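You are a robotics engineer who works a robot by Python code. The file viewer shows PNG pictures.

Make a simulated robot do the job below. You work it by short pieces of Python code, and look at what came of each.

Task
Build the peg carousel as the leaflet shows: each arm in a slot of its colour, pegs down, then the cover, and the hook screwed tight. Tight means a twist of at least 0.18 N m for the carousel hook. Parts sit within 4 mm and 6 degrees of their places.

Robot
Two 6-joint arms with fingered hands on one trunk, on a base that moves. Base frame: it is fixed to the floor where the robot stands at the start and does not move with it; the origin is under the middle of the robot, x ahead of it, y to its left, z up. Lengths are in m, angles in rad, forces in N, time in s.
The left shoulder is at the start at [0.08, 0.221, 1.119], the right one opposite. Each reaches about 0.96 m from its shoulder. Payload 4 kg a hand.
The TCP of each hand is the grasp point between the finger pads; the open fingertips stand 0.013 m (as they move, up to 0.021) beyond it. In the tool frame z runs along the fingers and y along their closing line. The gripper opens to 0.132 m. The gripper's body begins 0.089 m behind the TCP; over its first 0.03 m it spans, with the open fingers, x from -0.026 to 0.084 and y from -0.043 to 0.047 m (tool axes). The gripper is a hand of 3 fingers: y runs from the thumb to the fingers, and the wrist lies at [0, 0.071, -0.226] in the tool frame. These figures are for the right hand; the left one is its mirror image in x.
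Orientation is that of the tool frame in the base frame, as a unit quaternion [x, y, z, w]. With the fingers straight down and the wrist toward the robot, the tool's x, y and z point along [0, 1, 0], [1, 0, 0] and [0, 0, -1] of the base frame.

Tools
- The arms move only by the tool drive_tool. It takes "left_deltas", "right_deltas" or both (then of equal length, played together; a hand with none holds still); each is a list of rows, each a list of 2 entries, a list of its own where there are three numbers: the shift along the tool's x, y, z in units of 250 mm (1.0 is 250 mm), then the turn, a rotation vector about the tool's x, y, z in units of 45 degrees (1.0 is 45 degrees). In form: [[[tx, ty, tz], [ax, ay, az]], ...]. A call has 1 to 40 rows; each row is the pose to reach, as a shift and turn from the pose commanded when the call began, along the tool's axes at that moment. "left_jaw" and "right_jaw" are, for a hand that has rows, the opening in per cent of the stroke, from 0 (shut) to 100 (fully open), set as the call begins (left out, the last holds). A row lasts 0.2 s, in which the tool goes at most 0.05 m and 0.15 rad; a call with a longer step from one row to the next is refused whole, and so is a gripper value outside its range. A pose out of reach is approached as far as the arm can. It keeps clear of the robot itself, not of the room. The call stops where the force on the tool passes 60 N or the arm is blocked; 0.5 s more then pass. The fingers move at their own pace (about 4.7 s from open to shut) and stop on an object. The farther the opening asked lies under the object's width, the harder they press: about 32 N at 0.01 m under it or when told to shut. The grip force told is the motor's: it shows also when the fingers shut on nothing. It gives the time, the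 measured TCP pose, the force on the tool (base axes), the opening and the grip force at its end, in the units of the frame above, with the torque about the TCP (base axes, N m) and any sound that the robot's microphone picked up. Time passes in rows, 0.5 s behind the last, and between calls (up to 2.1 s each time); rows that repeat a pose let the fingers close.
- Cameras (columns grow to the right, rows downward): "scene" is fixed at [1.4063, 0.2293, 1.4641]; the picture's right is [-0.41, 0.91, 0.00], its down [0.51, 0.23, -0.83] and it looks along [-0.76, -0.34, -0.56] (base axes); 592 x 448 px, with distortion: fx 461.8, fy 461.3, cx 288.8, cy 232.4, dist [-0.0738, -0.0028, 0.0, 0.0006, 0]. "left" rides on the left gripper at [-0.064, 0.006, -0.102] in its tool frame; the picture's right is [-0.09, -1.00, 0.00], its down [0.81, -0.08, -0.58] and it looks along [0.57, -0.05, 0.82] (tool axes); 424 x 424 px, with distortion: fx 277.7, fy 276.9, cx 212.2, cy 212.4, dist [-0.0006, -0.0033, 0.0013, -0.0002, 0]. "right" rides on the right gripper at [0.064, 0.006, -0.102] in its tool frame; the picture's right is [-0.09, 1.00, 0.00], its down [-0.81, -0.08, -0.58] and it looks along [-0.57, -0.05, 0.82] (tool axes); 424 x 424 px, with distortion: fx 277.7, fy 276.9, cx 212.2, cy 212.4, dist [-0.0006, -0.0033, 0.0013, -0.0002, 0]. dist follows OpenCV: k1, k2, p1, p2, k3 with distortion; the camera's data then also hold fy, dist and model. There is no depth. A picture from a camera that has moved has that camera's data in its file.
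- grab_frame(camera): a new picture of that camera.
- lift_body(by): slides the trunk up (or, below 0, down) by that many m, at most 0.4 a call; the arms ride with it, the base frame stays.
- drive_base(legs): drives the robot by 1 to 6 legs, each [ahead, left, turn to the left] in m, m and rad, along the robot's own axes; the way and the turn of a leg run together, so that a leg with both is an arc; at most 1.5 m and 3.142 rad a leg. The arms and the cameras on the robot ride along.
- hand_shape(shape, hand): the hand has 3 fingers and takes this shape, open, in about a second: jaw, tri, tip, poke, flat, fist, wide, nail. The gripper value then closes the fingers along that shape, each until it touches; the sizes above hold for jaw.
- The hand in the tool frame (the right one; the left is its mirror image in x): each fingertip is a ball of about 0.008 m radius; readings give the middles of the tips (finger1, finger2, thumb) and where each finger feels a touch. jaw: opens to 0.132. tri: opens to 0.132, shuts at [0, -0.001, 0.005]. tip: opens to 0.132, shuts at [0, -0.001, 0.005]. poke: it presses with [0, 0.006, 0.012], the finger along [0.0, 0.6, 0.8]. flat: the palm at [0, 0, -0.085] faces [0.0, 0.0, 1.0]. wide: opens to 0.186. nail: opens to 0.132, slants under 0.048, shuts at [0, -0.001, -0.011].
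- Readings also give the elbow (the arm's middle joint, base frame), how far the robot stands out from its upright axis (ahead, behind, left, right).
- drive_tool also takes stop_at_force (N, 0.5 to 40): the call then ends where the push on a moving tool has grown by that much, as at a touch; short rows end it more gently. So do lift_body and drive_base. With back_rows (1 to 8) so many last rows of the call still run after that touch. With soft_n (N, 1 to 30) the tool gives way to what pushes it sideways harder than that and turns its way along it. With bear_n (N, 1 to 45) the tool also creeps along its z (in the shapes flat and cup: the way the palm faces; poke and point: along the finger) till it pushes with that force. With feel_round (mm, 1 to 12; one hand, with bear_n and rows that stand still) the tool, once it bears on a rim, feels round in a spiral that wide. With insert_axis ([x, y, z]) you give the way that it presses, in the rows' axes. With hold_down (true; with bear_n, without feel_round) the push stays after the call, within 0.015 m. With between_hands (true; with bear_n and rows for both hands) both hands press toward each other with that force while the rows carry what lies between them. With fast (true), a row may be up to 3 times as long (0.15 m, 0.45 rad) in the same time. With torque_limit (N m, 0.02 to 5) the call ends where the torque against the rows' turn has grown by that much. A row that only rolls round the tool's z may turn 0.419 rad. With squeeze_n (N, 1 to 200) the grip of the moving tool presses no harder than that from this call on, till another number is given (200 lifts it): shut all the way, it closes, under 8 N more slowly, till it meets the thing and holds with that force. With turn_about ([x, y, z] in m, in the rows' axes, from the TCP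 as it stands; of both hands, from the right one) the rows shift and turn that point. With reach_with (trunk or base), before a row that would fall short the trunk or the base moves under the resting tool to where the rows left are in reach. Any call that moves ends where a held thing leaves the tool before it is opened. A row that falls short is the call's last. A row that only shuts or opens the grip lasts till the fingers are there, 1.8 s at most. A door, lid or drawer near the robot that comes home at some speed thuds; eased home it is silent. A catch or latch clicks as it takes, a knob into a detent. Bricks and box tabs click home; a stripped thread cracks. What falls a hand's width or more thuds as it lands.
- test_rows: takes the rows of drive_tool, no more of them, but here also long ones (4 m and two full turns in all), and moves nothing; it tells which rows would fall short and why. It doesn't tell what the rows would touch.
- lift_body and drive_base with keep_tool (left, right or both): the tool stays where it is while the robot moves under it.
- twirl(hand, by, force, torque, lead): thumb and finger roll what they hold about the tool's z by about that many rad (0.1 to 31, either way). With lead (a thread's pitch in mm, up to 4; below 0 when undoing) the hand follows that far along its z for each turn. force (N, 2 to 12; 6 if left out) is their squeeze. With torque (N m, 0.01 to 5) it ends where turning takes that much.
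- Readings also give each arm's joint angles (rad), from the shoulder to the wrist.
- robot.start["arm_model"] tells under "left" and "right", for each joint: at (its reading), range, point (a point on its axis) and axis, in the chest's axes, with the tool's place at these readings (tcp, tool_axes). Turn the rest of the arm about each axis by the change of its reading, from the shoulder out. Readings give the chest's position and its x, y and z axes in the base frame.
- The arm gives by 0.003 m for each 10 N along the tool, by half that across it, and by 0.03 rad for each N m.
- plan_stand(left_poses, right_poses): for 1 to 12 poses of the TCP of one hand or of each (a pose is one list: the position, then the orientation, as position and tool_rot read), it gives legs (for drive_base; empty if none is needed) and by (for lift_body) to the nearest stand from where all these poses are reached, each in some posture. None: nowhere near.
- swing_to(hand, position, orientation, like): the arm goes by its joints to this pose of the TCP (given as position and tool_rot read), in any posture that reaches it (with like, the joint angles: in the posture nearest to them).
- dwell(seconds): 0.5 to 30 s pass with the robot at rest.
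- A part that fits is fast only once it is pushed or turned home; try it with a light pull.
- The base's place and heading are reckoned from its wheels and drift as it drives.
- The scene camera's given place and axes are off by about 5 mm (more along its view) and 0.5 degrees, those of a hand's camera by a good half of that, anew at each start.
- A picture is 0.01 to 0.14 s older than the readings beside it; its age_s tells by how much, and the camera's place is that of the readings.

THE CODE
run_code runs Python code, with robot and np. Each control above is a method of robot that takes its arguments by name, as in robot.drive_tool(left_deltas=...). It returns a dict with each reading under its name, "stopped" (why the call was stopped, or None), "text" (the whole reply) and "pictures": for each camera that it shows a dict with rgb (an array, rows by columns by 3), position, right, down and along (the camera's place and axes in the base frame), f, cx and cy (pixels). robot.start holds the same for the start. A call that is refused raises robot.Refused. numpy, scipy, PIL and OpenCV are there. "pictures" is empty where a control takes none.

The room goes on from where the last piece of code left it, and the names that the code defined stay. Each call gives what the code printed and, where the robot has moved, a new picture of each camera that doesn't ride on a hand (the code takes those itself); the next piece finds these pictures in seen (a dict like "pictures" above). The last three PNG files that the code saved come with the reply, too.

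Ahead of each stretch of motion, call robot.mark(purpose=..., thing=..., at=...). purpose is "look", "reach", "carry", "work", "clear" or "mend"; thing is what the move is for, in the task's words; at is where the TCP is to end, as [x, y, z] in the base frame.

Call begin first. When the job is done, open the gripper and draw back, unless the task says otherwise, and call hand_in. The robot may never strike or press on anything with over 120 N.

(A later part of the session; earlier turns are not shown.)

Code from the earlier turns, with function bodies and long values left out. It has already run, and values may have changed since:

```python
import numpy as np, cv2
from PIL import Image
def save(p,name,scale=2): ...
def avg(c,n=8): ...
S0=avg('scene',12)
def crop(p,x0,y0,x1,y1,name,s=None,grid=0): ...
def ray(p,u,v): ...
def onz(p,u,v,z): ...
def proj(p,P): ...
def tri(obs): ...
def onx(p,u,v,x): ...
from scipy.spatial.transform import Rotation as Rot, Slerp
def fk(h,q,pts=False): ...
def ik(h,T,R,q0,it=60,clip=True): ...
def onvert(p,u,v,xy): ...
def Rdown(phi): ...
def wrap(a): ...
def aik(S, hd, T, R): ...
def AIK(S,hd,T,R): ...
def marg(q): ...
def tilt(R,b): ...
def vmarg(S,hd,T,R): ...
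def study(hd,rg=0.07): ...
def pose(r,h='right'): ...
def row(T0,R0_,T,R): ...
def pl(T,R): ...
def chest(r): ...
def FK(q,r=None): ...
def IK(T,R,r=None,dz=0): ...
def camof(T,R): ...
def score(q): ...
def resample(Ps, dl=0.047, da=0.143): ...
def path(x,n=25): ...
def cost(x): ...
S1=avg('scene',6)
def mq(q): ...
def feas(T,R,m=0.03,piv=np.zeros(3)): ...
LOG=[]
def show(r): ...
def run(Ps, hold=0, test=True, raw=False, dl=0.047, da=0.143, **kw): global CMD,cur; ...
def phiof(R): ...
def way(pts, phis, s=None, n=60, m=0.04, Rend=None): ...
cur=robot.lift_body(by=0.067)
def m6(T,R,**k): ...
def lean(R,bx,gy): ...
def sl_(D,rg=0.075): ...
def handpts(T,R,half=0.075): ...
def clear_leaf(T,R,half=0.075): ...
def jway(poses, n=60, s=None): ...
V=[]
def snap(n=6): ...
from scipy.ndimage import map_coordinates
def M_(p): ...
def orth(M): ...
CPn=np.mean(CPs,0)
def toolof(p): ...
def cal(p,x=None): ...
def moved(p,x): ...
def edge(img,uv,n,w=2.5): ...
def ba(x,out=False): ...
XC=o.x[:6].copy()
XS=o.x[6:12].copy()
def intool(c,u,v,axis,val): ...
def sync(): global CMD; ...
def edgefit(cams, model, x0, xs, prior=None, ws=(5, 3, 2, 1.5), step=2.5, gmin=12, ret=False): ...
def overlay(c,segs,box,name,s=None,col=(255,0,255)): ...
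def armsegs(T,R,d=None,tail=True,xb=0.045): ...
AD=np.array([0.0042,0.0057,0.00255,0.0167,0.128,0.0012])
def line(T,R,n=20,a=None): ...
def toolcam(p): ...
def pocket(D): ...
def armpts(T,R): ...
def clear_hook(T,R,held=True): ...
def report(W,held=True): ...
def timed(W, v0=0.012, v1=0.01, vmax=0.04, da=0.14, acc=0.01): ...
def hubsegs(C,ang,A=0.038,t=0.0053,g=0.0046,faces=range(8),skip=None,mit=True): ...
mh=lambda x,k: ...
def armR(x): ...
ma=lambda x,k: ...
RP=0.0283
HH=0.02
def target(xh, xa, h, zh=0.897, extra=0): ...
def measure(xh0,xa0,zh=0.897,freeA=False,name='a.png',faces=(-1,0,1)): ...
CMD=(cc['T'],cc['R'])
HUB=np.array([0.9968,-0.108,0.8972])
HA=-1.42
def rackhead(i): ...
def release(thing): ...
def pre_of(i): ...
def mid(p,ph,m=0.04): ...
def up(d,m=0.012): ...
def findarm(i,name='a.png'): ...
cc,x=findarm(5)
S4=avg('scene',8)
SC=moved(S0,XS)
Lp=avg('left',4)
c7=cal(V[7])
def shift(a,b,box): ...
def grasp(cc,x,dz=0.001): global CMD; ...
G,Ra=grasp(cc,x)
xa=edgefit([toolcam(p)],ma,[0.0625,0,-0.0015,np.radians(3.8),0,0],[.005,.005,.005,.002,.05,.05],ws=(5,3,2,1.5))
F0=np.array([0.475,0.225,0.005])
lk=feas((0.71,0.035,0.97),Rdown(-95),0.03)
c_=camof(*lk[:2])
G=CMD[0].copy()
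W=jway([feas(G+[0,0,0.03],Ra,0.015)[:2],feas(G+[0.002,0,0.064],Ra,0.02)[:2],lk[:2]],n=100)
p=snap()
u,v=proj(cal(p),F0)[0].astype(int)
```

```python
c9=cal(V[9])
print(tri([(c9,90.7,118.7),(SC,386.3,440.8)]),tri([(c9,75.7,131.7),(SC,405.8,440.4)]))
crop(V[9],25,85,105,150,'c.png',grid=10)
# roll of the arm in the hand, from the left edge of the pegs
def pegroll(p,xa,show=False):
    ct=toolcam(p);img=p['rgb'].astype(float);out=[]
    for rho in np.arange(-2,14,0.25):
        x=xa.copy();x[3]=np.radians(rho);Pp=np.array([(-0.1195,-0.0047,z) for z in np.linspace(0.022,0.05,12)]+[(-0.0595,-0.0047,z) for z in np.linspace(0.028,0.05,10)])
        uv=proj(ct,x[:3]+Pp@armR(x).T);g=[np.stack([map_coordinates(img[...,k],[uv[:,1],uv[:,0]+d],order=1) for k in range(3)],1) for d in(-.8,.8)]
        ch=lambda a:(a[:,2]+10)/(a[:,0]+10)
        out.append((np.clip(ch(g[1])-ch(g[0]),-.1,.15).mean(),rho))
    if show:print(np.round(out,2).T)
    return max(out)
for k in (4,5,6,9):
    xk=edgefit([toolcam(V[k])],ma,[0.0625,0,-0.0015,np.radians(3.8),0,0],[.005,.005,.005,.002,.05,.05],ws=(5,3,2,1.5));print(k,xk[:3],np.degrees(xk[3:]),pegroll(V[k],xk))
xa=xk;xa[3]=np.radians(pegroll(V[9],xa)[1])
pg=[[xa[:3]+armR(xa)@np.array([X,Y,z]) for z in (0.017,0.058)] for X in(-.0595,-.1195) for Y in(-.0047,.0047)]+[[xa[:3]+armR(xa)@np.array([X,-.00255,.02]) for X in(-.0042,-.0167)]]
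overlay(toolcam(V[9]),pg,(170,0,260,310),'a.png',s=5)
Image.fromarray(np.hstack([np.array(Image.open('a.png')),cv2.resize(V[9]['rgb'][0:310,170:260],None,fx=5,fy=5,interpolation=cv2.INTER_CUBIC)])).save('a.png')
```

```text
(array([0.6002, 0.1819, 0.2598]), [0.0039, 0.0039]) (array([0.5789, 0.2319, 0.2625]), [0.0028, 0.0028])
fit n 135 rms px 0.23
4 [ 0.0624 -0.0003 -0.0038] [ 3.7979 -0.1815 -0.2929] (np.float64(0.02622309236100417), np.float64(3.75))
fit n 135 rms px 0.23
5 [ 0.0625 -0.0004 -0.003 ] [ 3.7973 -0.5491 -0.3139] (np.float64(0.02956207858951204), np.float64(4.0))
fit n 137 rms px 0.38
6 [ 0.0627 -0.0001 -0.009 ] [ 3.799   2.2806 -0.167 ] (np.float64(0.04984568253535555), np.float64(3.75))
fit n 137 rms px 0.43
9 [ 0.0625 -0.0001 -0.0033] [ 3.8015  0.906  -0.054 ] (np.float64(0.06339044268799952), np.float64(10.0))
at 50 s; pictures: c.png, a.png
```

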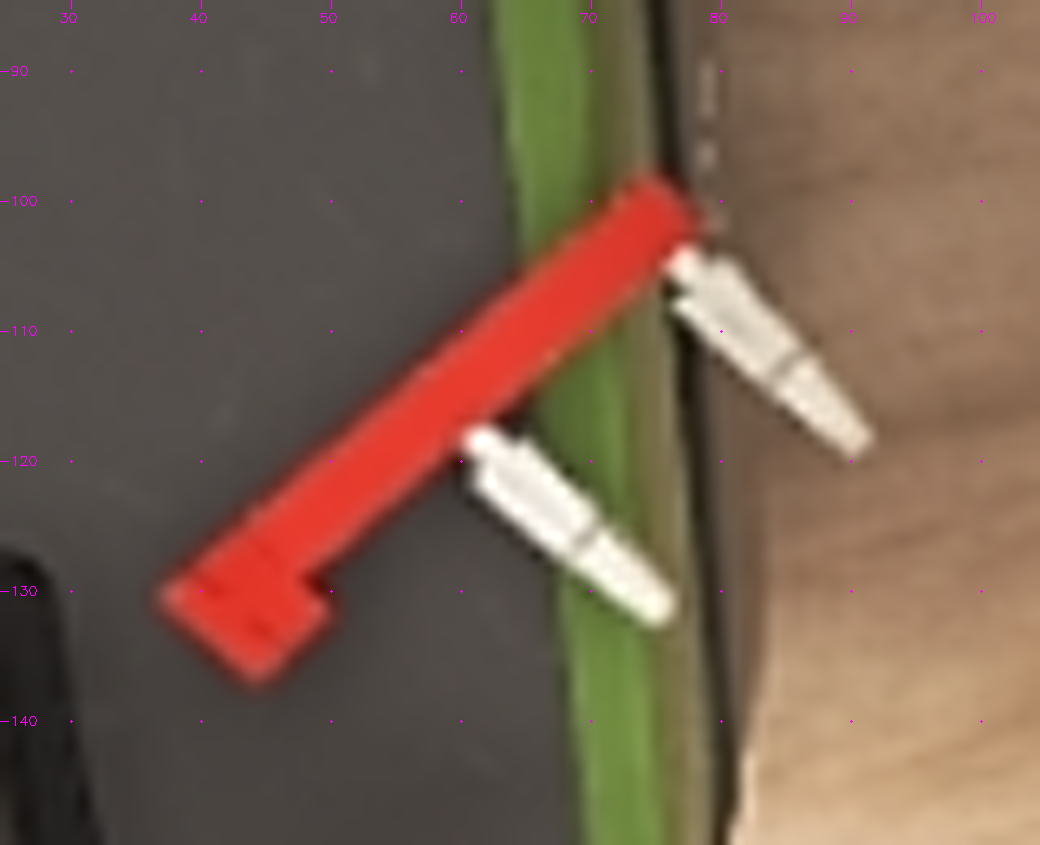

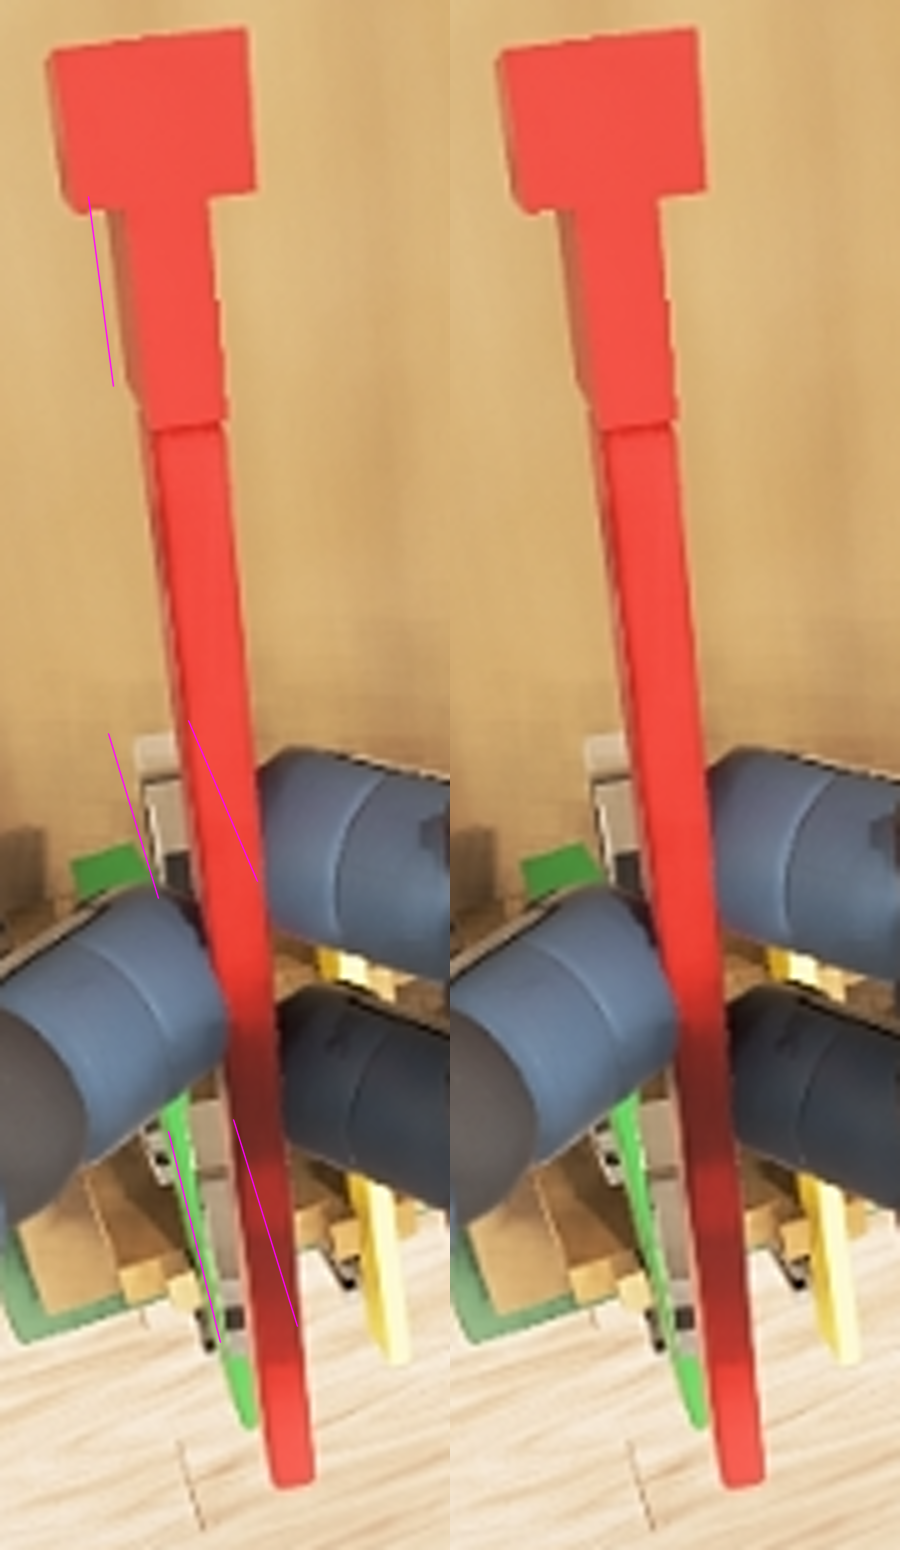

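```python
print([onz(c9,*uv,.265) for uv in [(36.7,130.3),(44.3,137.3),(50.3,131.5),(74.8,97.7),(78.7,101.7)]])
BH=0.0122
def armsil(T,R,cam,pegs=True,tail=True,xb=0.04,head=True):
    hl,hw,nw,nl,L,bz=AD;c=R.T@(cam-T);S=[]
    if head:S+=[[(hl,-hw,0),(hl,hw,0)]] if c[0]<hl else [[(hl,-hw,HH),(hl,hw,HH)]]
    for s in (-1,1):
        zh_=HH if s*c[1]>hw else 0;zn=HH if s*c[1]>nw else 0;zb=BH if s*c[1]>nw else bz
        if head:S+=[[(hl,s*hw,zh_),(-hl,s*hw,zh_)],[(-hl,s*hw,0),(-hl,s*(nw+.0007),0)]]
        S+=[[(-hl-.001 if head else -0.012,s*nw,zn),(-nl,s*nw,zn)],[(-nl-.004,s*(nw-.0001),zb),(-xb,s*(nw-.0001),zb)]]
        if tail:S+=[[(-0.118,s*(nw-.0001),bz),(-L,s*(nw-.0001),bz)],[(-0.092,s*(nw-.0001),zb),(-0.12,s*(nw-.0001),zb)]]
    if tail:S+=[[(-L,-nw,bz),(-L,nw,bz)]]
    if pegs:S+=[[(-0.1195,-0.0047,0.022),(-0.1195,-0.0047,0.05)],[(-0.0595,-0.0047,0.03),(-0.0595,-0.0047,0.055)]]
    return list(np.array(S)@R.T+T)
CAMT=CPn+XC[:3]
ma=lambda x,k:armsil(x[:3],armR(x),CAMT)
def inhand(p,xa0=None):
    ct=toolcam(p)
    if xa0 is None:
        m0=lambda x,k:armsil(x[:3],armR(x),CAMT,pegs=False)
        xa0=edgefit([ct],m0,[0.0625,0,-0.001,np.radians(6),0,0],[.005,.005,.002,.05,.02,.05],ws=(6,4,2,1.5));print('  first',xa0[:3],np.degrees(xa0[3:]).round(2),'pegs say',pegroll(p,xa0))
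    return edgefit([ct],ma,xa0,[.005,.005,.003,.05,.03,.05],ws=(3,2,1.5))
for k in (4,5,8,9):
    xa=inhand(V[k]);print(k,xa[:3],np.degrees(xa[3:]))
def slotx(D): return np.array([HUB[0],HUB[1],np.radians(180+HA+D),HUB[2]])
xh=slotx(180);tg=target(xh,xa,0.006,HUB[2])
def clear_hub(T,R,held=True):
    Pp,rr=handpts(T,R,0.012)
    if held:Pp=np.vstack([Pp,armpts(T,R)[2:]]);rr=np.r_[rr,[0.007]*7]
    r_=np.hypot(*(Pp[:,:2]-HUB[:2]).T)
    d1=np.hypot(np.maximum(0,r_-0.043),np.maximum(0,Pp[:,2]-HUB[2]))-rr
    if held:Pp=np.vstack([Pp,armpts(T,R)[:2]]);rr=np.r_[rr,[0.005]*2];r_=np.hypot(*(Pp[:,:2]-HUB[:2]).T)
    d2=np.hypot(np.maximum(0,r_-0.005),np.maximum(0,Pp[:,2]-HUB[2]-0.03))-rr;d=[d1.min(),d2.min()]
    for D in PLACED:
        a=np.radians(180+HA+D);e=np.array([np.cos(a),np.sin(a),0]);q=Pp-HUB;s=np.clip(q@e,0.045,0.157);q=q-np.outer(s,e);q[:,2]=np.maximum(q[:,2],0);d.append((np.linalg.norm(q,axis=1)-rr-0.003).min())
    return min(d)
PLACED=[]
def report(W,held=True):
    v=[min(clear_leaf(*p,0.012) for p in W),min(clear_hook(*p,held) for p in W),min(clear_hub(*p,held) for p in W),min(mq(IK(*p)) for p in W)]
    print('leaf, hook, hub, margin',np.round(v,3));return v
W=jway([mid((0.90,-0.04,0.995),-35),mid((1.05,-0.135,0.985),55),target(xh,xa,0.025,HUB[2]),tg],n=100);v=report(W)
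for T,R in W[::10]:print(T,round(phiof(R)),R[:,2],round(clear_hub(T,R),3))
```

```text
[array([0.6067, 0.3194, 0.265 ]), array([0.5854, 0.3116, 0.265 ]), array([0.5953, 0.2911, 0.265 ]), array([0.6569, 0.1992, 0.265 ]), array([0.6459, 0.1946, 0.265 ])]
fit n 140 rms px 0.25
  first [ 0.0624 -0.0003 -0.0037] [ 4.15 -0.24 -0.32] pegs say (np.float64(0.02639915554187773), np.float64(4.0))
fit n 158 rms px 0.25
4 [ 0.0624 -0.0003 -0.0037] [ 4.1087 -0.2021 -0.3153]
fit n 140 rms px 0.24
  first [ 0.0625 -0.0003 -0.0029] [ 4.25 -0.61 -0.33] pegs say (np.float64(0.02861677948797746), np.float64(4.25))
fit n 156 rms px 0.25
5 [ 0.0625 -0.0003 -0.0031] [ 4.0506 -0.5129 -0.3361]
fit n 138 rms px 0.3
  first [ 0.0626 -0.0002  0.0008] [ 7.97 -0.8  -0.23] pegs say (np.float64(0.055908723711780885), np.float64(2.25))
fit n 150 rms px 0.32
8 [ 0.0626 -0.0002  0.001 ] [ 8.0019 -0.8925 -0.2438]
fit n 138 rms px 0.3
  first [0.0626 0.     0.001 ] [ 7.92 -1.01 -0.09] pegs say (np.float64(0.07023997257758166), np.float64(10.5))
fit n 156 rms px 0.31
9 [0.0626 0.     0.0015] [ 8.0323 -1.2144 -0.0943]
leaf, hook, hub, margin [0.133 0.038 0.01  0.031]
[0.7159 0.0292 0.9714] -93 [-0.0097 -0.2924 -0.9562] 0.242
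[ 0.7861 -0.0129  0.9822] -69 [ 0.1512 -0.3323 -0.931 ] 0.168
[ 0.8603 -0.0318  0.9899] -47 [ 0.2912 -0.2914 -0.9112] 0.091
[ 0.9205 -0.047   0.9975] -28 [ 0.3762 -0.2205 -0.8999] 0.046
[ 0.9727 -0.0748  0.9982] -8 [ 0.3798 -0.1526 -0.9124] 0.018
[ 1.0161 -0.1054  0.9973] 14 [ 0.2979 -0.0945 -0.9499] 0.023
[ 1.0434 -0.1286  0.9964] 36 [ 0.1529 -0.0517 -0.9869] 0.033
[ 1.0503 -0.1355  0.9866] 54 [ 0.0086 -0.0052 -0.9999] 0.024
[ 1.0609 -0.122   0.9666] 72 [-0.0432  0.0855 -0.9954] 0.011
[ 1.0842 -0.1106  0.9486] 87 [-0.0241  0.14   -0.9899] 0.012
at 50 s; pictures: none, as the robot has not moved
```

```python
tg=target(xh,xa,0.005,HUB[2])
W=jway([mid((0.92,-0.03,1.0),-35),mid((1.075,-0.13,0.99),55),target(xh,xa,0.025,HUB[2]),tg],n=100);v=report(W)
assert v[2]>0.01
run(timed(W,v0=0.015,v1=0.007,acc=0.008),raw=True)
def gradimg(p):
    gx=cv2.GaussianBlur(p['rgb'].astype(float),(0,0),0.9);return np.minimum(np.sqrt((cv2.Sobel(gx,-1,1,0)**2+cv2.Sobel(gx,-1,0,1)**2).sum(2)),150)
def coarse(cc,segs,rng=0.006,st=0.0005):
    g=gradimg(cc);S=np.array(segs)[:,None];Pp=(S[:,:,0]+np.linspace(.1,.9,6)[None,:,None]*(S[:,:,1]-S[:,:,0])).reshape(-1,3);best=(-1,)
    for dx in np.arange(-rng,rng+1e-6,st):
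        for dy in np.arange(-rng,rng+1e-6,st):
            uv=proj(cc,Pp+[dx,dy,0]);s=map_coordinates(g,[uv[:,1],uv[:,0]],order=1,cval=40).mean()
            if s>best[0]:best=(s,dx,dy)
    return np.array(best[1:])
def measure(xh0,xa0,name='a.png',refit=True):
    p=snap();cc=cal(p)
    mh=lambda x,k:hubsegs(np.array([x[0],x[1],x[3]]),x[2],0.039,faces=(-1,0,1),skip=0)
    x0=np.array(xh0,float);x0[:2]+=coarse(cc,mh(x0,0))
    xh=edgefit([cc],mh,x0,[.01,.01,.05,.003],ws=(4,3,2,1.5))
    xa=inhand(p,xa0) if refit else xa0
    foot=cc['T']+cc['R']@(xa[:3]+armR(xa)@[0,0,HH]);e=np.array([np.cos(xh[2]),np.sin(xh[2]),0]);Rk=Rdown(np.degrees(xh[2])-270)
    err=Rk.T@(foot-np.array([xh[0],xh[1],xh[3]])-RP*e)
    print('hub',xh[[0,1,3]],round(np.degrees(xh[2]),2),'arm',xa[:3],np.degrees(xa[3:]).round(2),'foot err mm (in, side, down)',(err*1000).round(2),'ang',np.degrees(Rot.from_matrix(Rk.T@cc['R']@armR(xa)).as_rotvec()).round(2))
    overlay(cc,{(255,0,255):mh(xh,0),(0,255,255):list(np.array(ma(xa,0))@cc['R'].T+cc['T'])},(70,0,340,310),name,s=3)
    return cc,xh,xa
cc,xh,xa=measure(xh,xa)
S4=avg('scene',8);crop(S4,110,320,238,448,'b.png',grid=10)
```

```text
leaf, hook, hub, margin [0.138 0.048 0.012 0.031]
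right hand would fall short: row 4, 5, 6, 7, 8, 9, 10, 11, 12, 13, 14, 15, 16, 17, 18, 19, 20, 21, 22, 23, 24, 25, 26, 27, 28 (row 4: the arm would meet the robot's body; short by 0.017 m and 0.087 rad; another posture of the arm reaches the last pose; with reach_with the robot looks for a place from which the rows are in reach)
right fingertips at the last pose, as now bent (base frame): [[1.075, -0.104, 0.917], [1.099, -0.104, 0.917], [1.087, -0.12, 0.917]]
Traceback (most recent call last):
  File "code46", line 5, in <module>
    run(timed(W,v0=0.015,v1=0.007,acc=0.008),raw=True)
    ~~~^^^^^^^^^^^^^^^^^^^^^^^^^^^^^^^^^^^^^^^^^^^^^^^
  File "code17", line 26, in run
    if not t.startswith('every'):print(t);raise RuntimeError('short')
                                          ^^^^^^^^^^^^^^^^^^^^^^^^^^^
RuntimeError: short
at 50 s; pictures: scene
```

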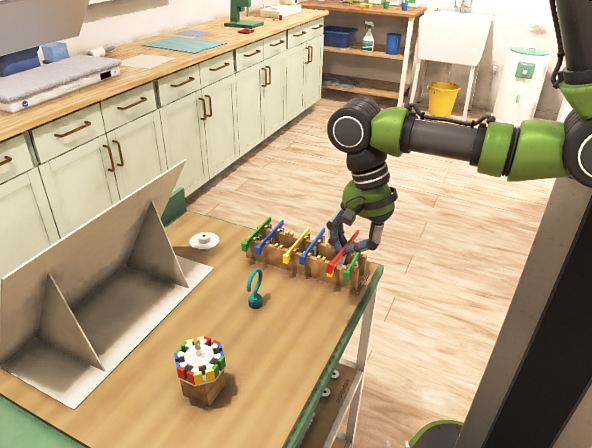

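```python
W=jway([mid((0.82,-0.085,1.0),-60),mid((1.03,-0.15,0.995),30),target(xh,xa,0.025,HUB[2]),tg],n=100);v=report(W)
print(min(clear_hub(*w) for w in W[:85]))
assert v[2]>0.005 and v[1]>0.012 and v[0]>0.03
run(timed(W,v0=0.015,v1=0.007,acc=0.008),raw=True)
def gradimg(p):
    gx=cv2.GaussianBlur(p['rgb'].astype(float),(0,0),0.9);return np.minimum(np.sqrt((cv2.Sobel(gx,-1,1,0)**2+cv2.Sobel(gx,-1,0,1)**2).sum(2)),150)
def coarse(cc,segs,rng=0.006,st=0.0005):
    g=gradimg(cc);S=np.array(segs)[:,None];Pp=(S[:,:,0]+np.linspace(.1,.9,6)[None,:,None]*(S[:,:,1]-S[:,:,0])).reshape(-1,3);best=(-1,)
    for dx in np.arange(-rng,rng+1e-6,st):
        for dy in np.arange(-rng,rng+1e-6,st):
            uv=proj(cc,Pp+[dx,dy,0]);s=map_coordinates(g,[uv[:,1],uv[:,0]],order=1,cval=40).mean()
            if s>best[0]:best=(s,dx,dy)
    return np.array(best[1:])
def measure(xh0,xa0,name='a.png',refit=True):
    p=snap();cc=cal(p)
    mh=lambda x,k:hubsegs(np.array([x[0],x[1],x[3]]),x[2],0.039,faces=(-1,0,1),skip=0)
    x0=np.array(xh0,float);x0[:2]+=coarse(cc,mh(x0,0))
    xh=edgefit([cc],mh,x0,[.01,.01,.05,.003],ws=(4,3,2,1.5))
    xa=inhand(p,xa0) if refit else xa0
    foot=cc['T']+cc['R']@(xa[:3]+armR(xa)@[0,0,HH]);e=np.array([np.cos(xh[2]),np.sin(xh[2]),0]);Rk=Rdown(np.degrees(xh[2])-270)
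    err=Rk.T@(foot-np.array([xh[0],xh[1],xh[3]])-RP*e)
    print('hub',xh[[0,1,3]],round(np.degrees(xh[2]),2),'arm',xa[:3],np.degrees(xa[3:]).round(2),'foot err mm (in, side, down)',(err*1000).round(2),'ang',np.degrees(Rot.from_matrix(Rk.T@cc['R']@armR(xa)).as_rotvec()).round(2))
    overlay(cc,{(255,0,255):mh(xh,0),(0,255,255):list(np.array(ma(xa,0))@cc['R'].T+cc['T'])},(70,0,340,310),name,s=3)
    return cc,xh,xa
cc,xh,xa=measure(xh,xa)
S4=avg('scene',8);crop(S4,110,320,238,448,'b.png',grid=10)
```

```text
leaf, hook, hub, margin [0.115 0.025 0.006 0.031]
0.006056602805493329
right hand would fall short: row 26, 27, 28 (row 26: joint 6 at its end (1 is at the shoulder); short by 0.002 m and 1.03 rad; another posture of the arm reaches the last pose; with reach_with the robot looks for a place from which the rows are in reach)
right fingertips at the last pose, as now bent (base frame): [[1.075, -0.104, 0.917], [1.099, -0.104, 0.917], [1.087, -0.12, 0.917]]
Traceback (most recent call last):
  File "code47", line 5, in <module>
    run(timed(W,v0=0.015,v1=0.007,acc=0.008),raw=True)
    ~~~^^^^^^^^^^^^^^^^^^^^^^^^^^^^^^^^^^^^^^^^^^^^^^^
  File "code17", line 26, in run
    if not t.startswith('every'):print(t);raise RuntimeError('short')
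                                          ^^^^^^^^^^^^^^^^^^^^^^^^^^^
RuntimeError: short
at 50 s; pictures: scene
```

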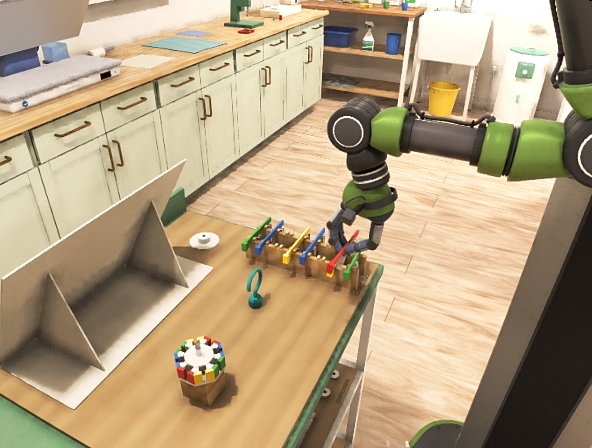

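```python
def mkrows(A,Ps):
    out=[];prev=np.zeros(3)
    for T,R in Ps:
        rv=Rot.from_matrix(A[1].T@R).as_rotvec();n=np.linalg.norm(rv)
        if n>1e-6:
            alt=rv*(1-2*np.pi/n)
            if np.linalg.norm(alt-prev)<np.linalg.norm(rv-prev):rv=alt
        prev=rv;out.append([list(map(float,A[1].T@(np.array(T)-A[0])/0.25)),list(map(float,rv/(np.pi/4)))])
    return out
def run(Ps,hold=0,test=True,raw=False,dl=0.047,da=0.143,**kw):
    global cur,CMD
    if not raw: Ps,_=resample([CMD]+list(Ps),dl,da)
    Ps=list(Ps)+[Ps[-1]]*hold
    while Ps:
        part,Ps=Ps[:40],Ps[40:]
        rows=mkrows(CMD,part)
        if test:
            t=robot.test_rows(right_deltas=rows)['text']
            if not t.startswith('every'):print(t);raise RuntimeError('short')
        cur=robot.drive_tool(right_deltas=rows,**kw);LOG.append(cur)
        if cur['stopped']: CMD=pose(cur);break
        CMD=part[-1]
    show(cur);return cur
def gradimg(p):
    gx=cv2.GaussianBlur(p['rgb'].astype(float),(0,0),0.9);return np.minimum(np.sqrt((cv2.Sobel(gx,-1,1,0)**2+cv2.Sobel(gx,-1,0,1)**2).sum(2)),150)
def coarse(cc,segs,rng=0.006,st=0.0005):
    g=gradimg(cc);S=np.array(segs)[:,None];Pp=(S[:,:,0]+np.linspace(.1,.9,6)[None,:,None]*(S[:,:,1]-S[:,:,0])).reshape(-1,3);best=(-1,)
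    for dx in np.arange(-rng,rng+1e-6,st):
        for dy in np.arange(-rng,rng+1e-6,st):
            uv=proj(cc,Pp+[dx,dy,0]);s=map_coordinates(g,[uv[:,1],uv[:,0]],order=1,cval=40).mean()
            if s>best[0]:best=(s,dx,dy)
    return np.array(best[1:])
def measure(xh0,xa0,name='a.png',refit=True):
    p=snap();cc=cal(p)
    mh=lambda x,k:hubsegs(np.array([x[0],x[1],x[3]]),x[2],0.039,faces=(-1,0,1),skip=0)
    x0=np.array(xh0,float);x0[:2]+=coarse(cc,mh(x0,0))
    xh=edgefit([cc],mh,x0,[.01,.01,.05,.003],ws=(4,3,2,1.5))
    xa=inhand(p,xa0) if refit else xa0
    foot=cc['T']+cc['R']@(xa[:3]+armR(xa)@[0,0,HH]);e=np.array([np.cos(xh[2]),np.sin(xh[2]),0]);Rk=Rdown(np.degrees(xh[2])-270)
    err=Rk.T@(foot-np.array([xh[0],xh[1],xh[3]])-RP*e)
    print('hub',xh[[0,1,3]],round(np.degrees(xh[2]),2),'arm',xa[:3],np.degrees(xa[3:]).round(2),'foot err mm (in, side, down)',(err*1000).round(2),'ang',np.degrees(Rot.from_matrix(Rk.T@cc['R']@armR(xa)).as_rotvec()).round(2))
    overlay(cc,{(255,0,255):mh(xh,0),(0,255,255):list(np.array(ma(xa,0))@cc['R'].T+cc['T'])},(70,0,340,310),name,s=3)
    return cc,xh,xa
W=jway([mid((0.82,-0.085,1.0),-60),mid((1.055,-0.15,1.0),35),target(xh,xa,0.025,HUB[2]),tg],n=100);v=report(W)
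assert v[2]>0.009 and v[1]>0.012 and v[0]>0.03
run(timed(W,v0=0.015,v1=0.007,acc=0.008,da=0.13),raw=True)
cc,xh,xa=measure(xh,xa)
S4=avg('scene',8);crop(S4,110,320,238,448,'b.png',grid=10)
```

```text
leaf, hook, hub, margin [0.118 0.025 0.008 0.031]
Traceback (most recent call last):
  File "code48", line 46, in <module>
    assert v[2]>0.009 and v[1]>0.012 and v[0]>0.03
           ^^^^^^^^^^^^^^^^^^^^^^^^^^^^^^^^^^^^^^^
AssertionError
at 50 s; pictures: none, as the robot has not moved
```

```python
W=jway([mid((0.82,-0.085,1.0),-60),mid((1.05,-0.15,1.0),35),target(xh,xa,0.045,HUB[2]),tg],n=100);v=report(W)
print(np.round([clear_hub(*w) for w in W[::5]],3))
assert v[2]>0.009 and v[1]>0.012 and v[0]>0.03
run(timed(W,v0=0.015,v1=0.007,acc=0.008,da=0.13),raw=True)
cc,xh,xa=measure(xh,xa)
S4=avg('scene',8);crop(S4,110,320,238,448,'b.png',grid=10)
```

```text
leaf, hook, hub, margin [0.118 0.025 0.015 0.031]
[0.242 0.208 0.175 0.142 0.109 0.081 0.058 0.043 0.034 0.033 0.037 0.041 0.04  0.036 0.027 0.02  0.018 0.02  0.021 0.018]
t 57.6 stop None T [ 1.0888 -0.1135  0.9224] phi 88.3 z [-0.018   0.138  -0.9903] F [0.8, -0.3, 0.3] M [0.02, 0.0, 0.01] open 0.0009 grip 24.9 q [0.286, 0.265, 0.0, 1.194, -0.503, -1.175, -2.058] chest z 1.5853
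    right_touch : [[0.0126, 0.0027, 0.005], [-0.0114, 0.0019, 0.0035], [-0.0005, -0.0034, 0.0037]]
    right joints allow a turn about the tool's z of : [1.571, -0.698]
view 10
fit n 61 rms px 0.12
fit n 156 rms px 0.34
hub [ 0.9921 -0.1116  0.8978] 358.65 arm [ 0.0626 -0.0004  0.0002] [ 7.76 -0.45 -0.24] foot err mm (in, side, down) [-1.88 -1.16 -4.85] ang [-0.18  0.73 -0.04]
at 58 s; pictures: scene, a.png, b.png
```

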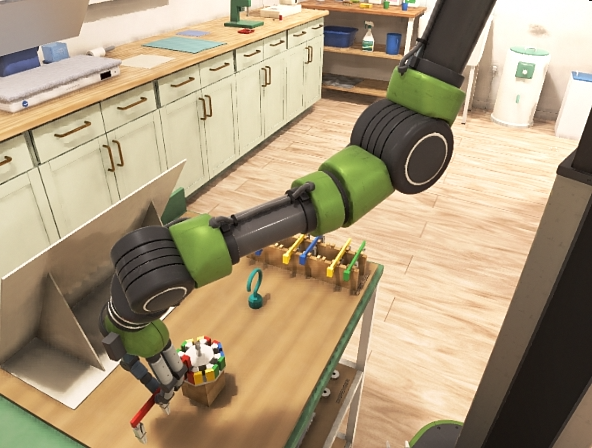

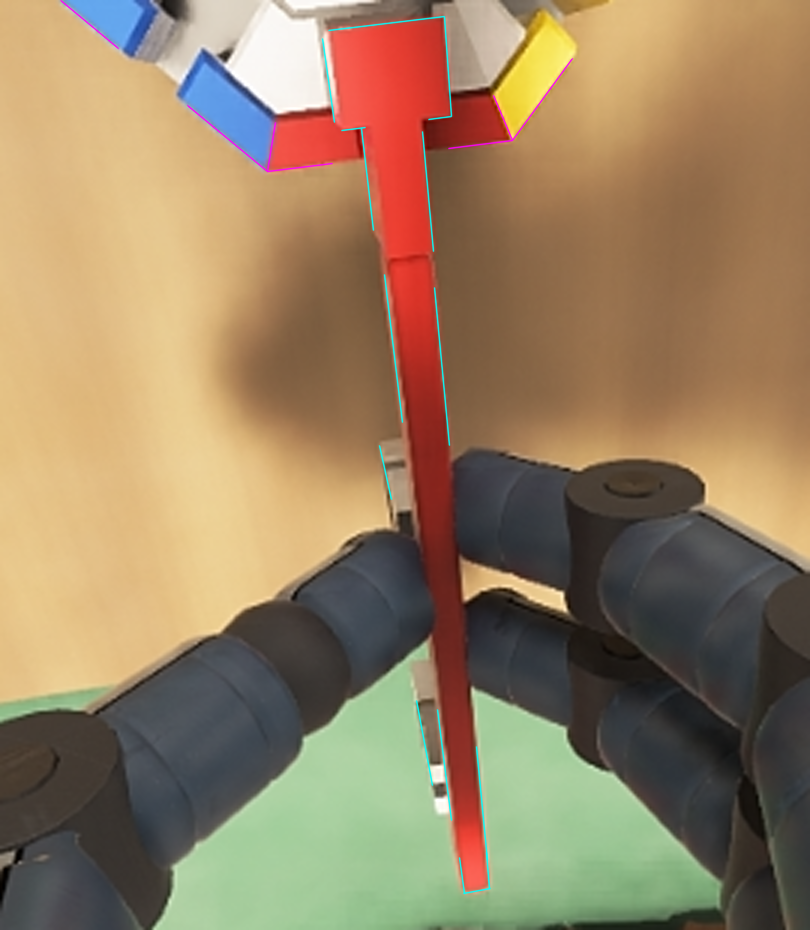

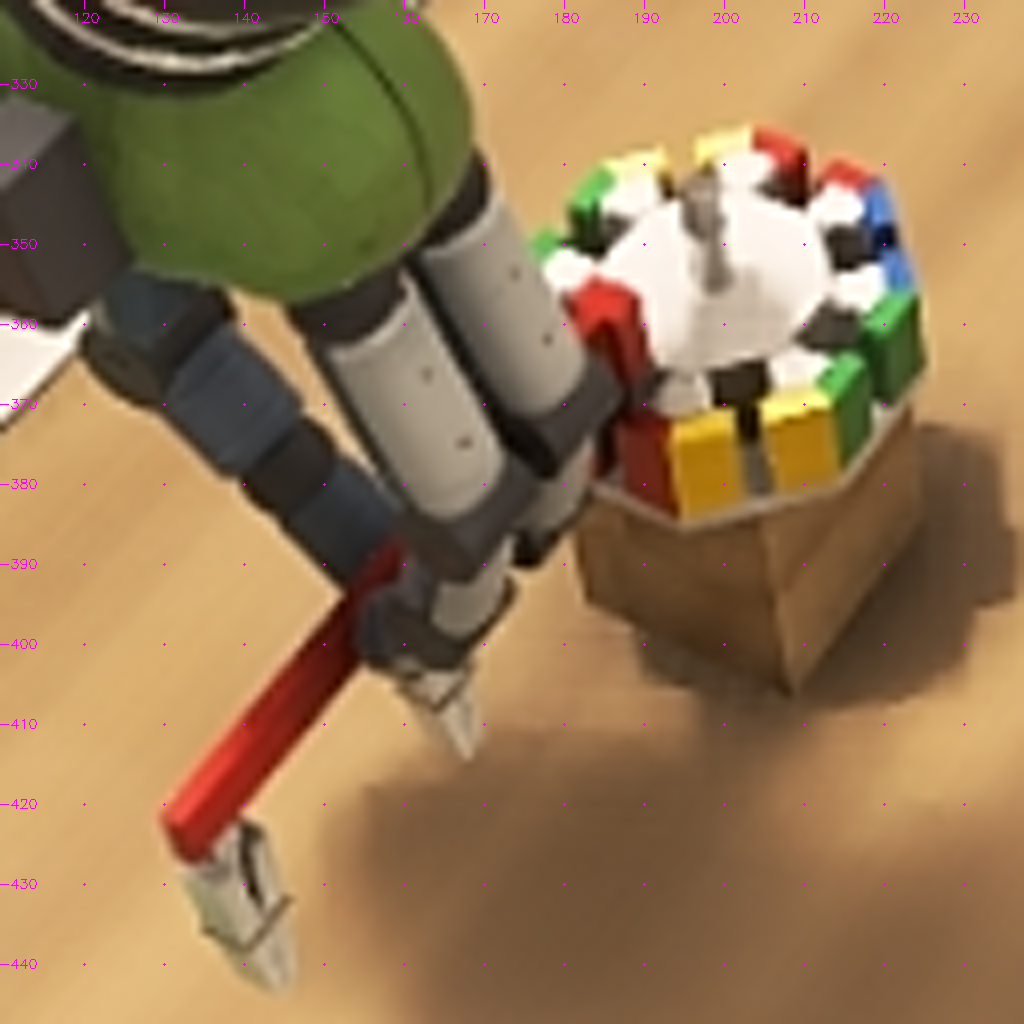

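```python
def footerr(cc,xh,xa):
    foot=cc['T']+cc['R']@(xa[:3]+armR(xa)@[0,0,HH]);e=np.array([np.cos(xh[2]),np.sin(xh[2]),0])
    return Rdown(np.degrees(xh[2])-270).T@(foot-np.array([xh[0],xh[1],xh[3]])-RP*e)
def ftarget(xh,xa,h,m=0.0):
    for e in np.arange(0,25,0.25):
        t=target(xh,xa,h,xh[3],e)
        if m6(*t)>=m:return t
    raise RuntimeError('no reach')
def align(cc,xh,xa):
    global CMD
    for k in range(2):
        if np.abs(footerr(cc,xh,xa)[:2]).max()<0.0009:break
        CMD=(cc['T'],cc['R']);run([ftarget(xh,xa,0.002)],raw=True,stop_at_force=3);cc,xh,xa=measure(xh,xa)
    assert np.abs(footerr(cc,xh,xa)[:2]).max()<0.0009
    return cc,xh,xa
def insert(cc,xh,xa):
    global CMD
    CMD=(cc['T'],cc['R'])
    run([ftarget(xh,xa,h) for h in (0.0005,-0.002,-0.0055,-0.01,-0.0145,-0.018,-0.021)],raw=True,stop_at_force=3)
    p=snap();crop(p,120,0,300,120,'a.png',s=6)
    S=avg('scene',8);crop(S,140,305,260,425,'b.png',grid=10)
    c2=cal(p);print('went down',cc['T'][2]-c2['T'][2],'tail shift px',tailv(p)-tailv(cc))
def tailv(p):
    uv=proj(toolcam(p),xa[:3]+armR(xa)@[-AD[4],0,AD[5]])[0];return edge(p['rgb'].astype(float),uv,(0.08,1),8)[0][1]
cc,xh,xa=align(cc,xh,xa)
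insert(cc,xh,xa)
```

```text
t 58.2 stop None T [ 1.086  -0.1123  0.9191] phi 88.35 z [-0.0081  0.1358 -0.9907] F [0.0, 0.3, -0.7] M [0.0, -0.01, 0.03] open 0.0009 grip 25.4 q [0.288, 0.253, 0.0, 1.206, -0.501, -1.164, -2.054] chest z 1.5853
    right_touch : [[0.012, 0.0023, 0.0046], [-0.0124, 0.002, 0.0038], [0.0007, -0.003, 0.004]]
    right joints allow a turn about the tool's z of : [1.571, -0.698]
view 11
fit n 64 rms px 0.11
fit n 156 rms px 0.37
hub [ 0.993  -0.1107  0.8964] 358.66 arm [ 0.0632 -0.0004 -0.0007] [ 7.6  -0.29 -0.24] foot err mm (in, side, down) [ 0.27 -0.07 -3.56] ang [-0.12  0.4  -0.08]
t 60.1 stop None T [ 1.0848 -0.1117  0.8939] phi 88.35 z [-0.0081  0.1338 -0.991 ] F [-0.6, -0.9, 1.1] M [0.03, 0.02, -0.03] open 0.001 grip 25.3 q [0.286, 0.274, 0.0, 1.1, -0.522, -1.093, -2.007] chest z 1.5854
    right_touch : [[0.0106, 0.002, 0.0041], [-0.0111, 0.0025, 0.0038], [0.0001, -0.0028, 0.0037]]
    right joints allow a turn about the tool's z of : [1.222, -0.698]
view 12
went down 0.02358185672784119 tail shift px -2.89954770955336
at 60 s; pictures: scene, a.png, b.png
```

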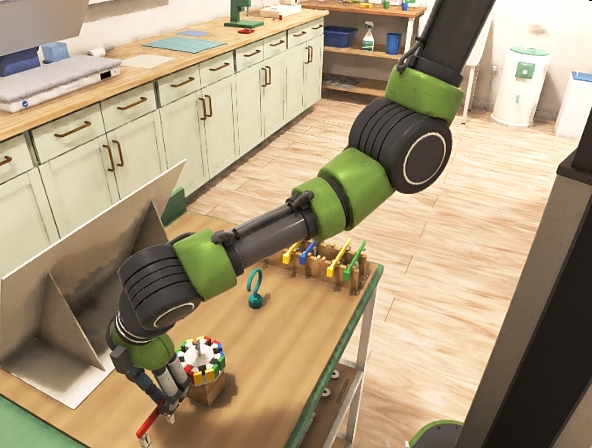

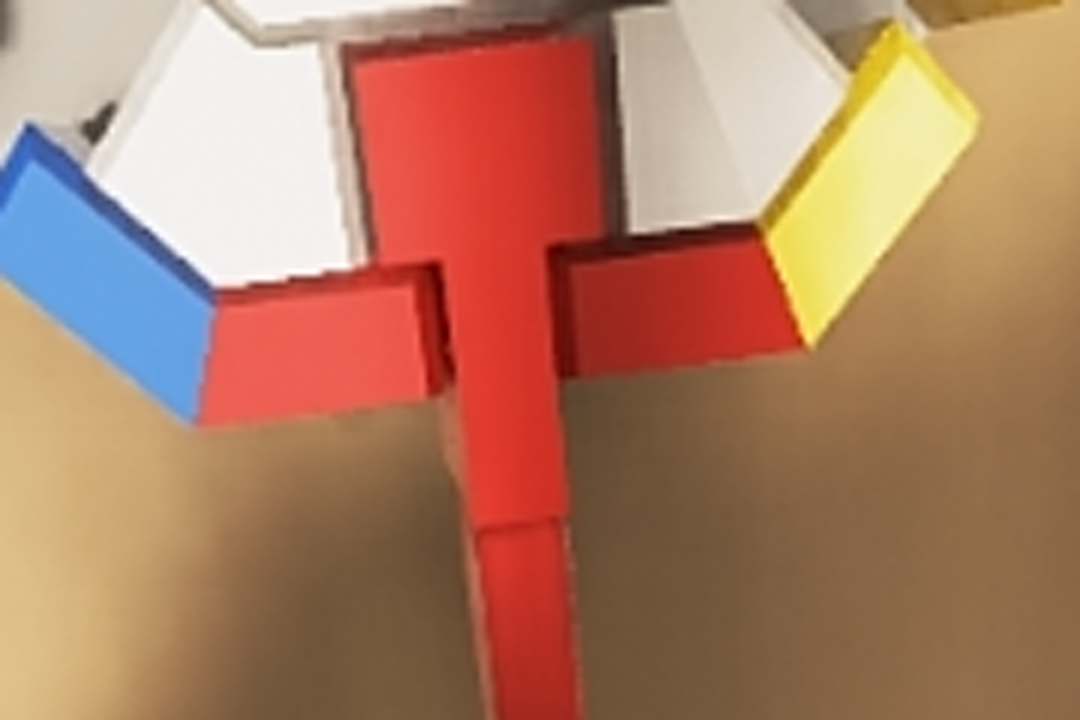

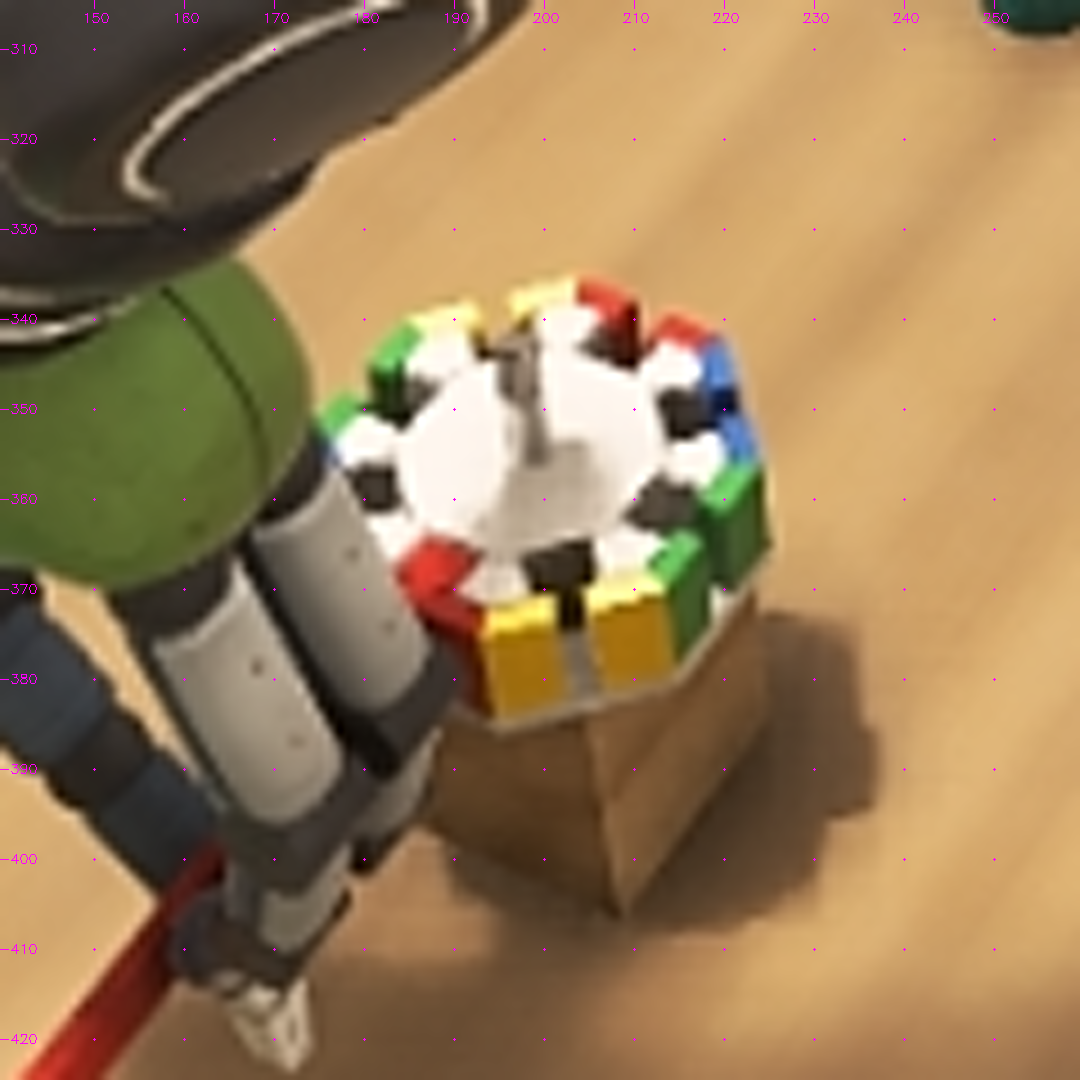

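```python
def release(thing,jaw=20):
    robot.mark(purpose='clear',thing=thing,at=list(map(float,CMD[0]+[0,0,0.04])))
    run([CMD],raw=True,hold=1,right_jaw=jaw,test=False)
    print(cur['right_fingertips'])
    assert cur['right_opening']>0.018 and not any(cur.get('right_touch') or [])
release('second red arm')
p=snap();crop(p,60,0,360,330,'a.png',s=3)
S=avg('scene',8);crop(S,110,320,238,448,'b.png',grid=10)
```

```text
t 61.5 stop None T [ 1.0849 -0.1116  0.8934] phi 88.35 z [-0.0081  0.1358 -0.9907] F [0.5, -0.8, 0.0] M [0.0, 0.05, -0.02] open 0.0285 grip 0.1 q [0.286, 0.274, 0.0, 1.1, -0.52, -1.091, -2.007] chest z 1.5853
    left_mean force : [0.26, 0.03, -0.23]
    right_mean force : [0.09, 0.0, 0.49]
    right joints allow a turn about the tool's z of : [1.222, -0.698]
[[0.0122, 0.0207, 0.0045], [-0.0119, 0.0207, 0.0055], [0.0001, -0.0225, 0.0027]]
view 13
at 62 s; pictures: scene, a.png, b.png
```

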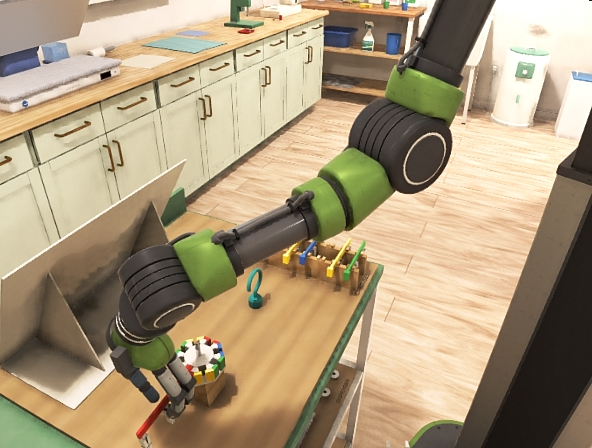

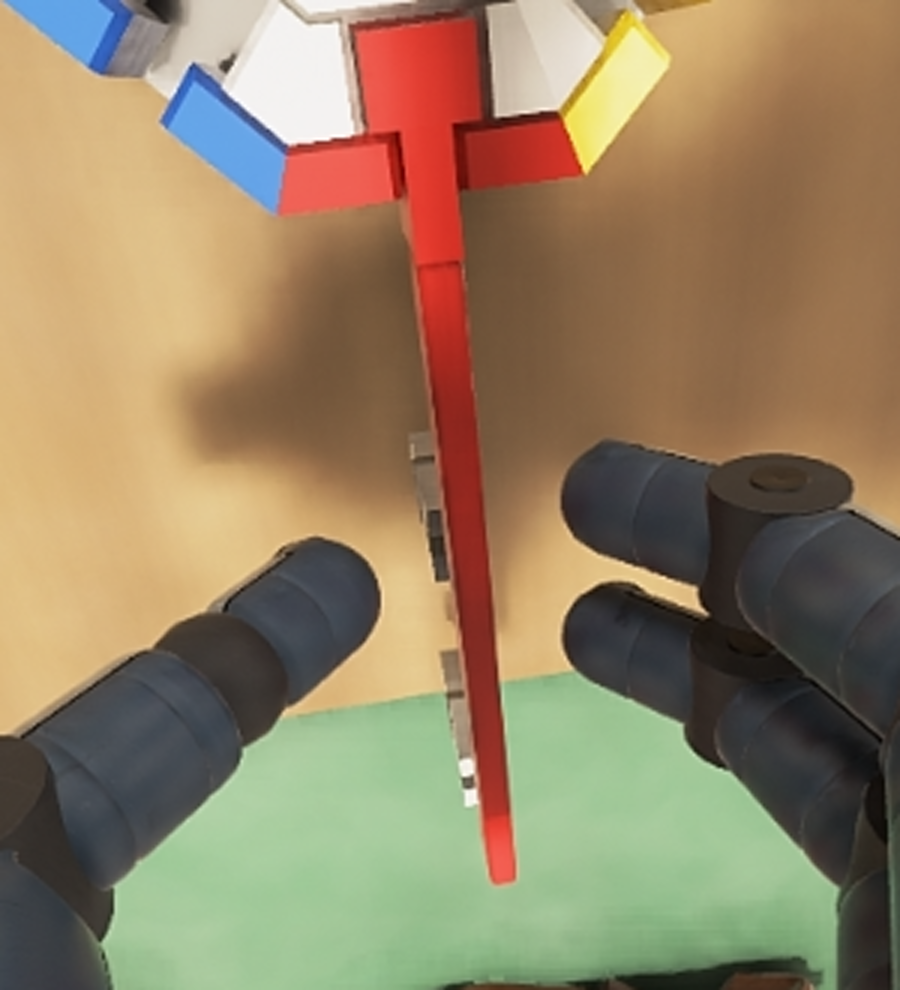

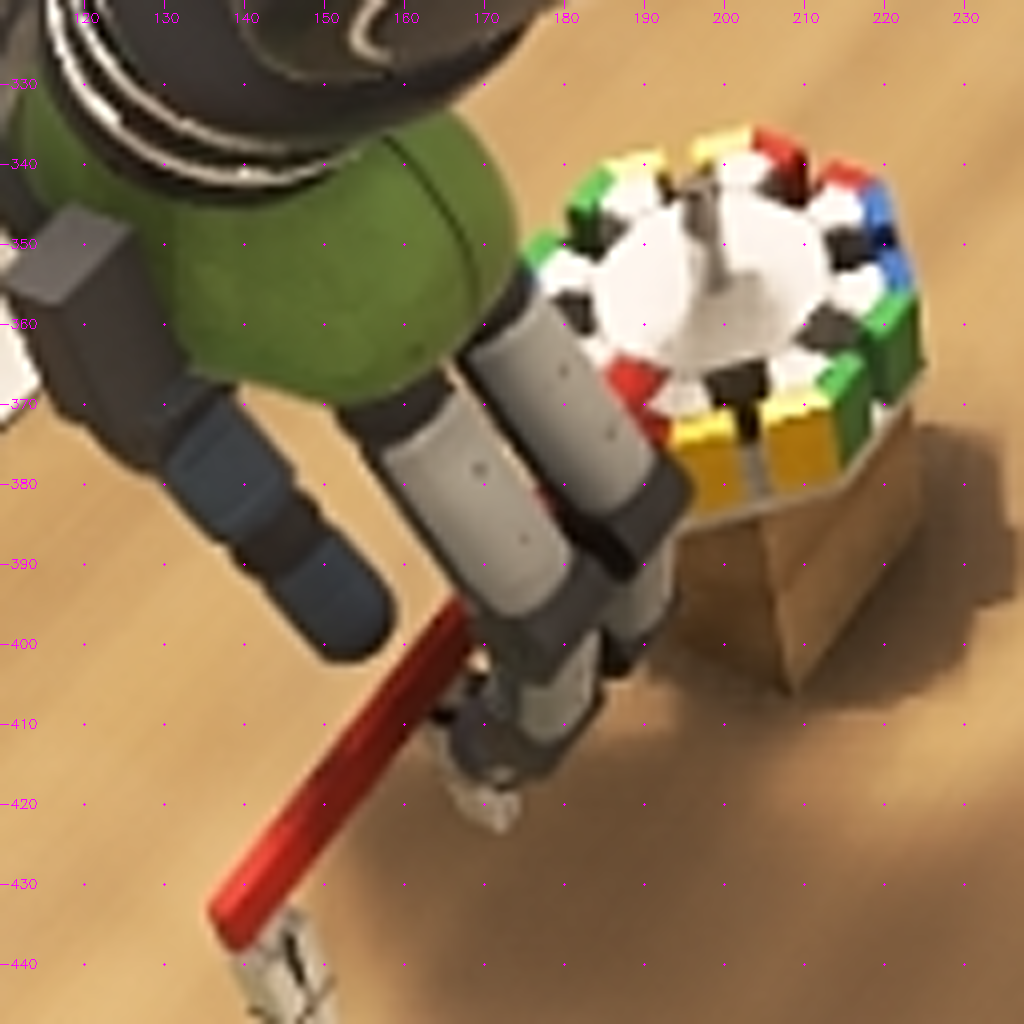

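```python
PLACED=[180]
def RB(r=None):
    x,y,h=(r or cur)['robot x, y, heading'];return np.array([x,y,0]),Rot.from_rotvec([0,0,h]).as_matrix()
b0,B0=RB()
fp={k:B0.T@(onz(c9,*uv,.262)-b0) for k,uv in dict(headtop=(36.7,130.3),headbot=(44.3,137.3),tailtop=(74.8,97.7),tailbot=(78.7,101.7),peg2=(90.7,118.7),peg2t=(78.5,106),peg1=(75.7,131.7),peg1t=(62.5,120),e1=(70,100),e2=(76,150),e3=(81,140),col=(28,128),col2=(36,175)).items()}
for k,v in fp.items():print(k,v)
import time
def probe(Tr,Rr):
    t=robot.test_rows(right_deltas=mkrows(CMD,[(b0+B0@np.array(Tr),B0@Rr)]))['text'];return t.split('\n')[0]
t0=time.time()
for z in [0.6,0.45,0.35,0.3,0.27,0.15]:
    print(z,probe((0.0,-0.23,z),Rdown(-137)),round(time.time()-t0))
print(probe((0.0,-0.5,0.27),Rdown(-137)))
```

```text
headtop [-0.0582 -0.1506  0.262 ]
headbot [-0.0756 -0.1652  0.262 ]
tailtop [ 0.0302 -0.247   0.262 ]
tailbot [ 0.0214 -0.2551  0.262 ]
peg2 [-0.019  -0.2802  0.262 ]
peg2t [ 0.0108 -0.2537  0.262 ]
peg1 [-0.056  -0.2411  0.262 ]
peg1t [-0.0275 -0.213   0.262 ]
e1 [ 0.0236 -0.2355  0.262 ]
e2 [-0.1069 -0.2371  0.262 ]
e3 [-0.078  -0.2521  0.262 ]
col [-0.0535 -0.1322  0.262 ]
col2 [-0.1837 -0.13    0.262 ]
0.6 right hand would fall short: row 1 (row 1: joint 6 at its end (1 is at the shoulder); short by 0.393 m and 1.257 rad; the last pose is in reach with the trunk moved by -0.15 m; with reach_with the robot looks for a place from which the rows are in reach) 0
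0.45 right hand would fall short: row 1 (row 1: joint 6 at its end (1 is at the shoulder); short by 0.438 m and 1.222 rad; the last pose is in reach with the trunk moved by -0.3 m; with reach_with the robot looks for a place from which the rows are in reach) 1
0.35 right hand would fall short: row 1 (row 1: the arm is stretched; short by 0.444 m and 1.152 rad; the last pose is in reach with the trunk moved by -0.4 m; with reach_with the robot looks for a place from which the rows are in reach) 1
0.3 right hand would fall short: row 1 (row 1: the arm is stretched; short by 0.527 m and 1.292 rad; the last pose is in reach with the trunk moved by -0.45 m; with reach_with the robot looks for a place from which the rows are in reach) 2
0.27 right hand would fall short: row 1 (row 1: the arm is stretched; short by 0.554 m and 1.309 rad; no clear posture reaches the last pose from here; with reach_with the robot looks for a place from which the rows are in reach) 3
0.15 right hand would fall short: row 1 (row 1: the arm is stretched; short by 0.677 m and 1.449 rad; no clear posture reaches the last pose from here; with reach_with the robot looks for a place from which the rows are in reach) 5
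right hand would fall short: row 1 (row 1: the arm is stretched; short by 0.572 m and 1.379 rad; the last pose is in reach with the trunk moved by -0.55 m; with reach_with the robot looks for a place from which the rows are in reach)
at 62 s; pictures: scene
```

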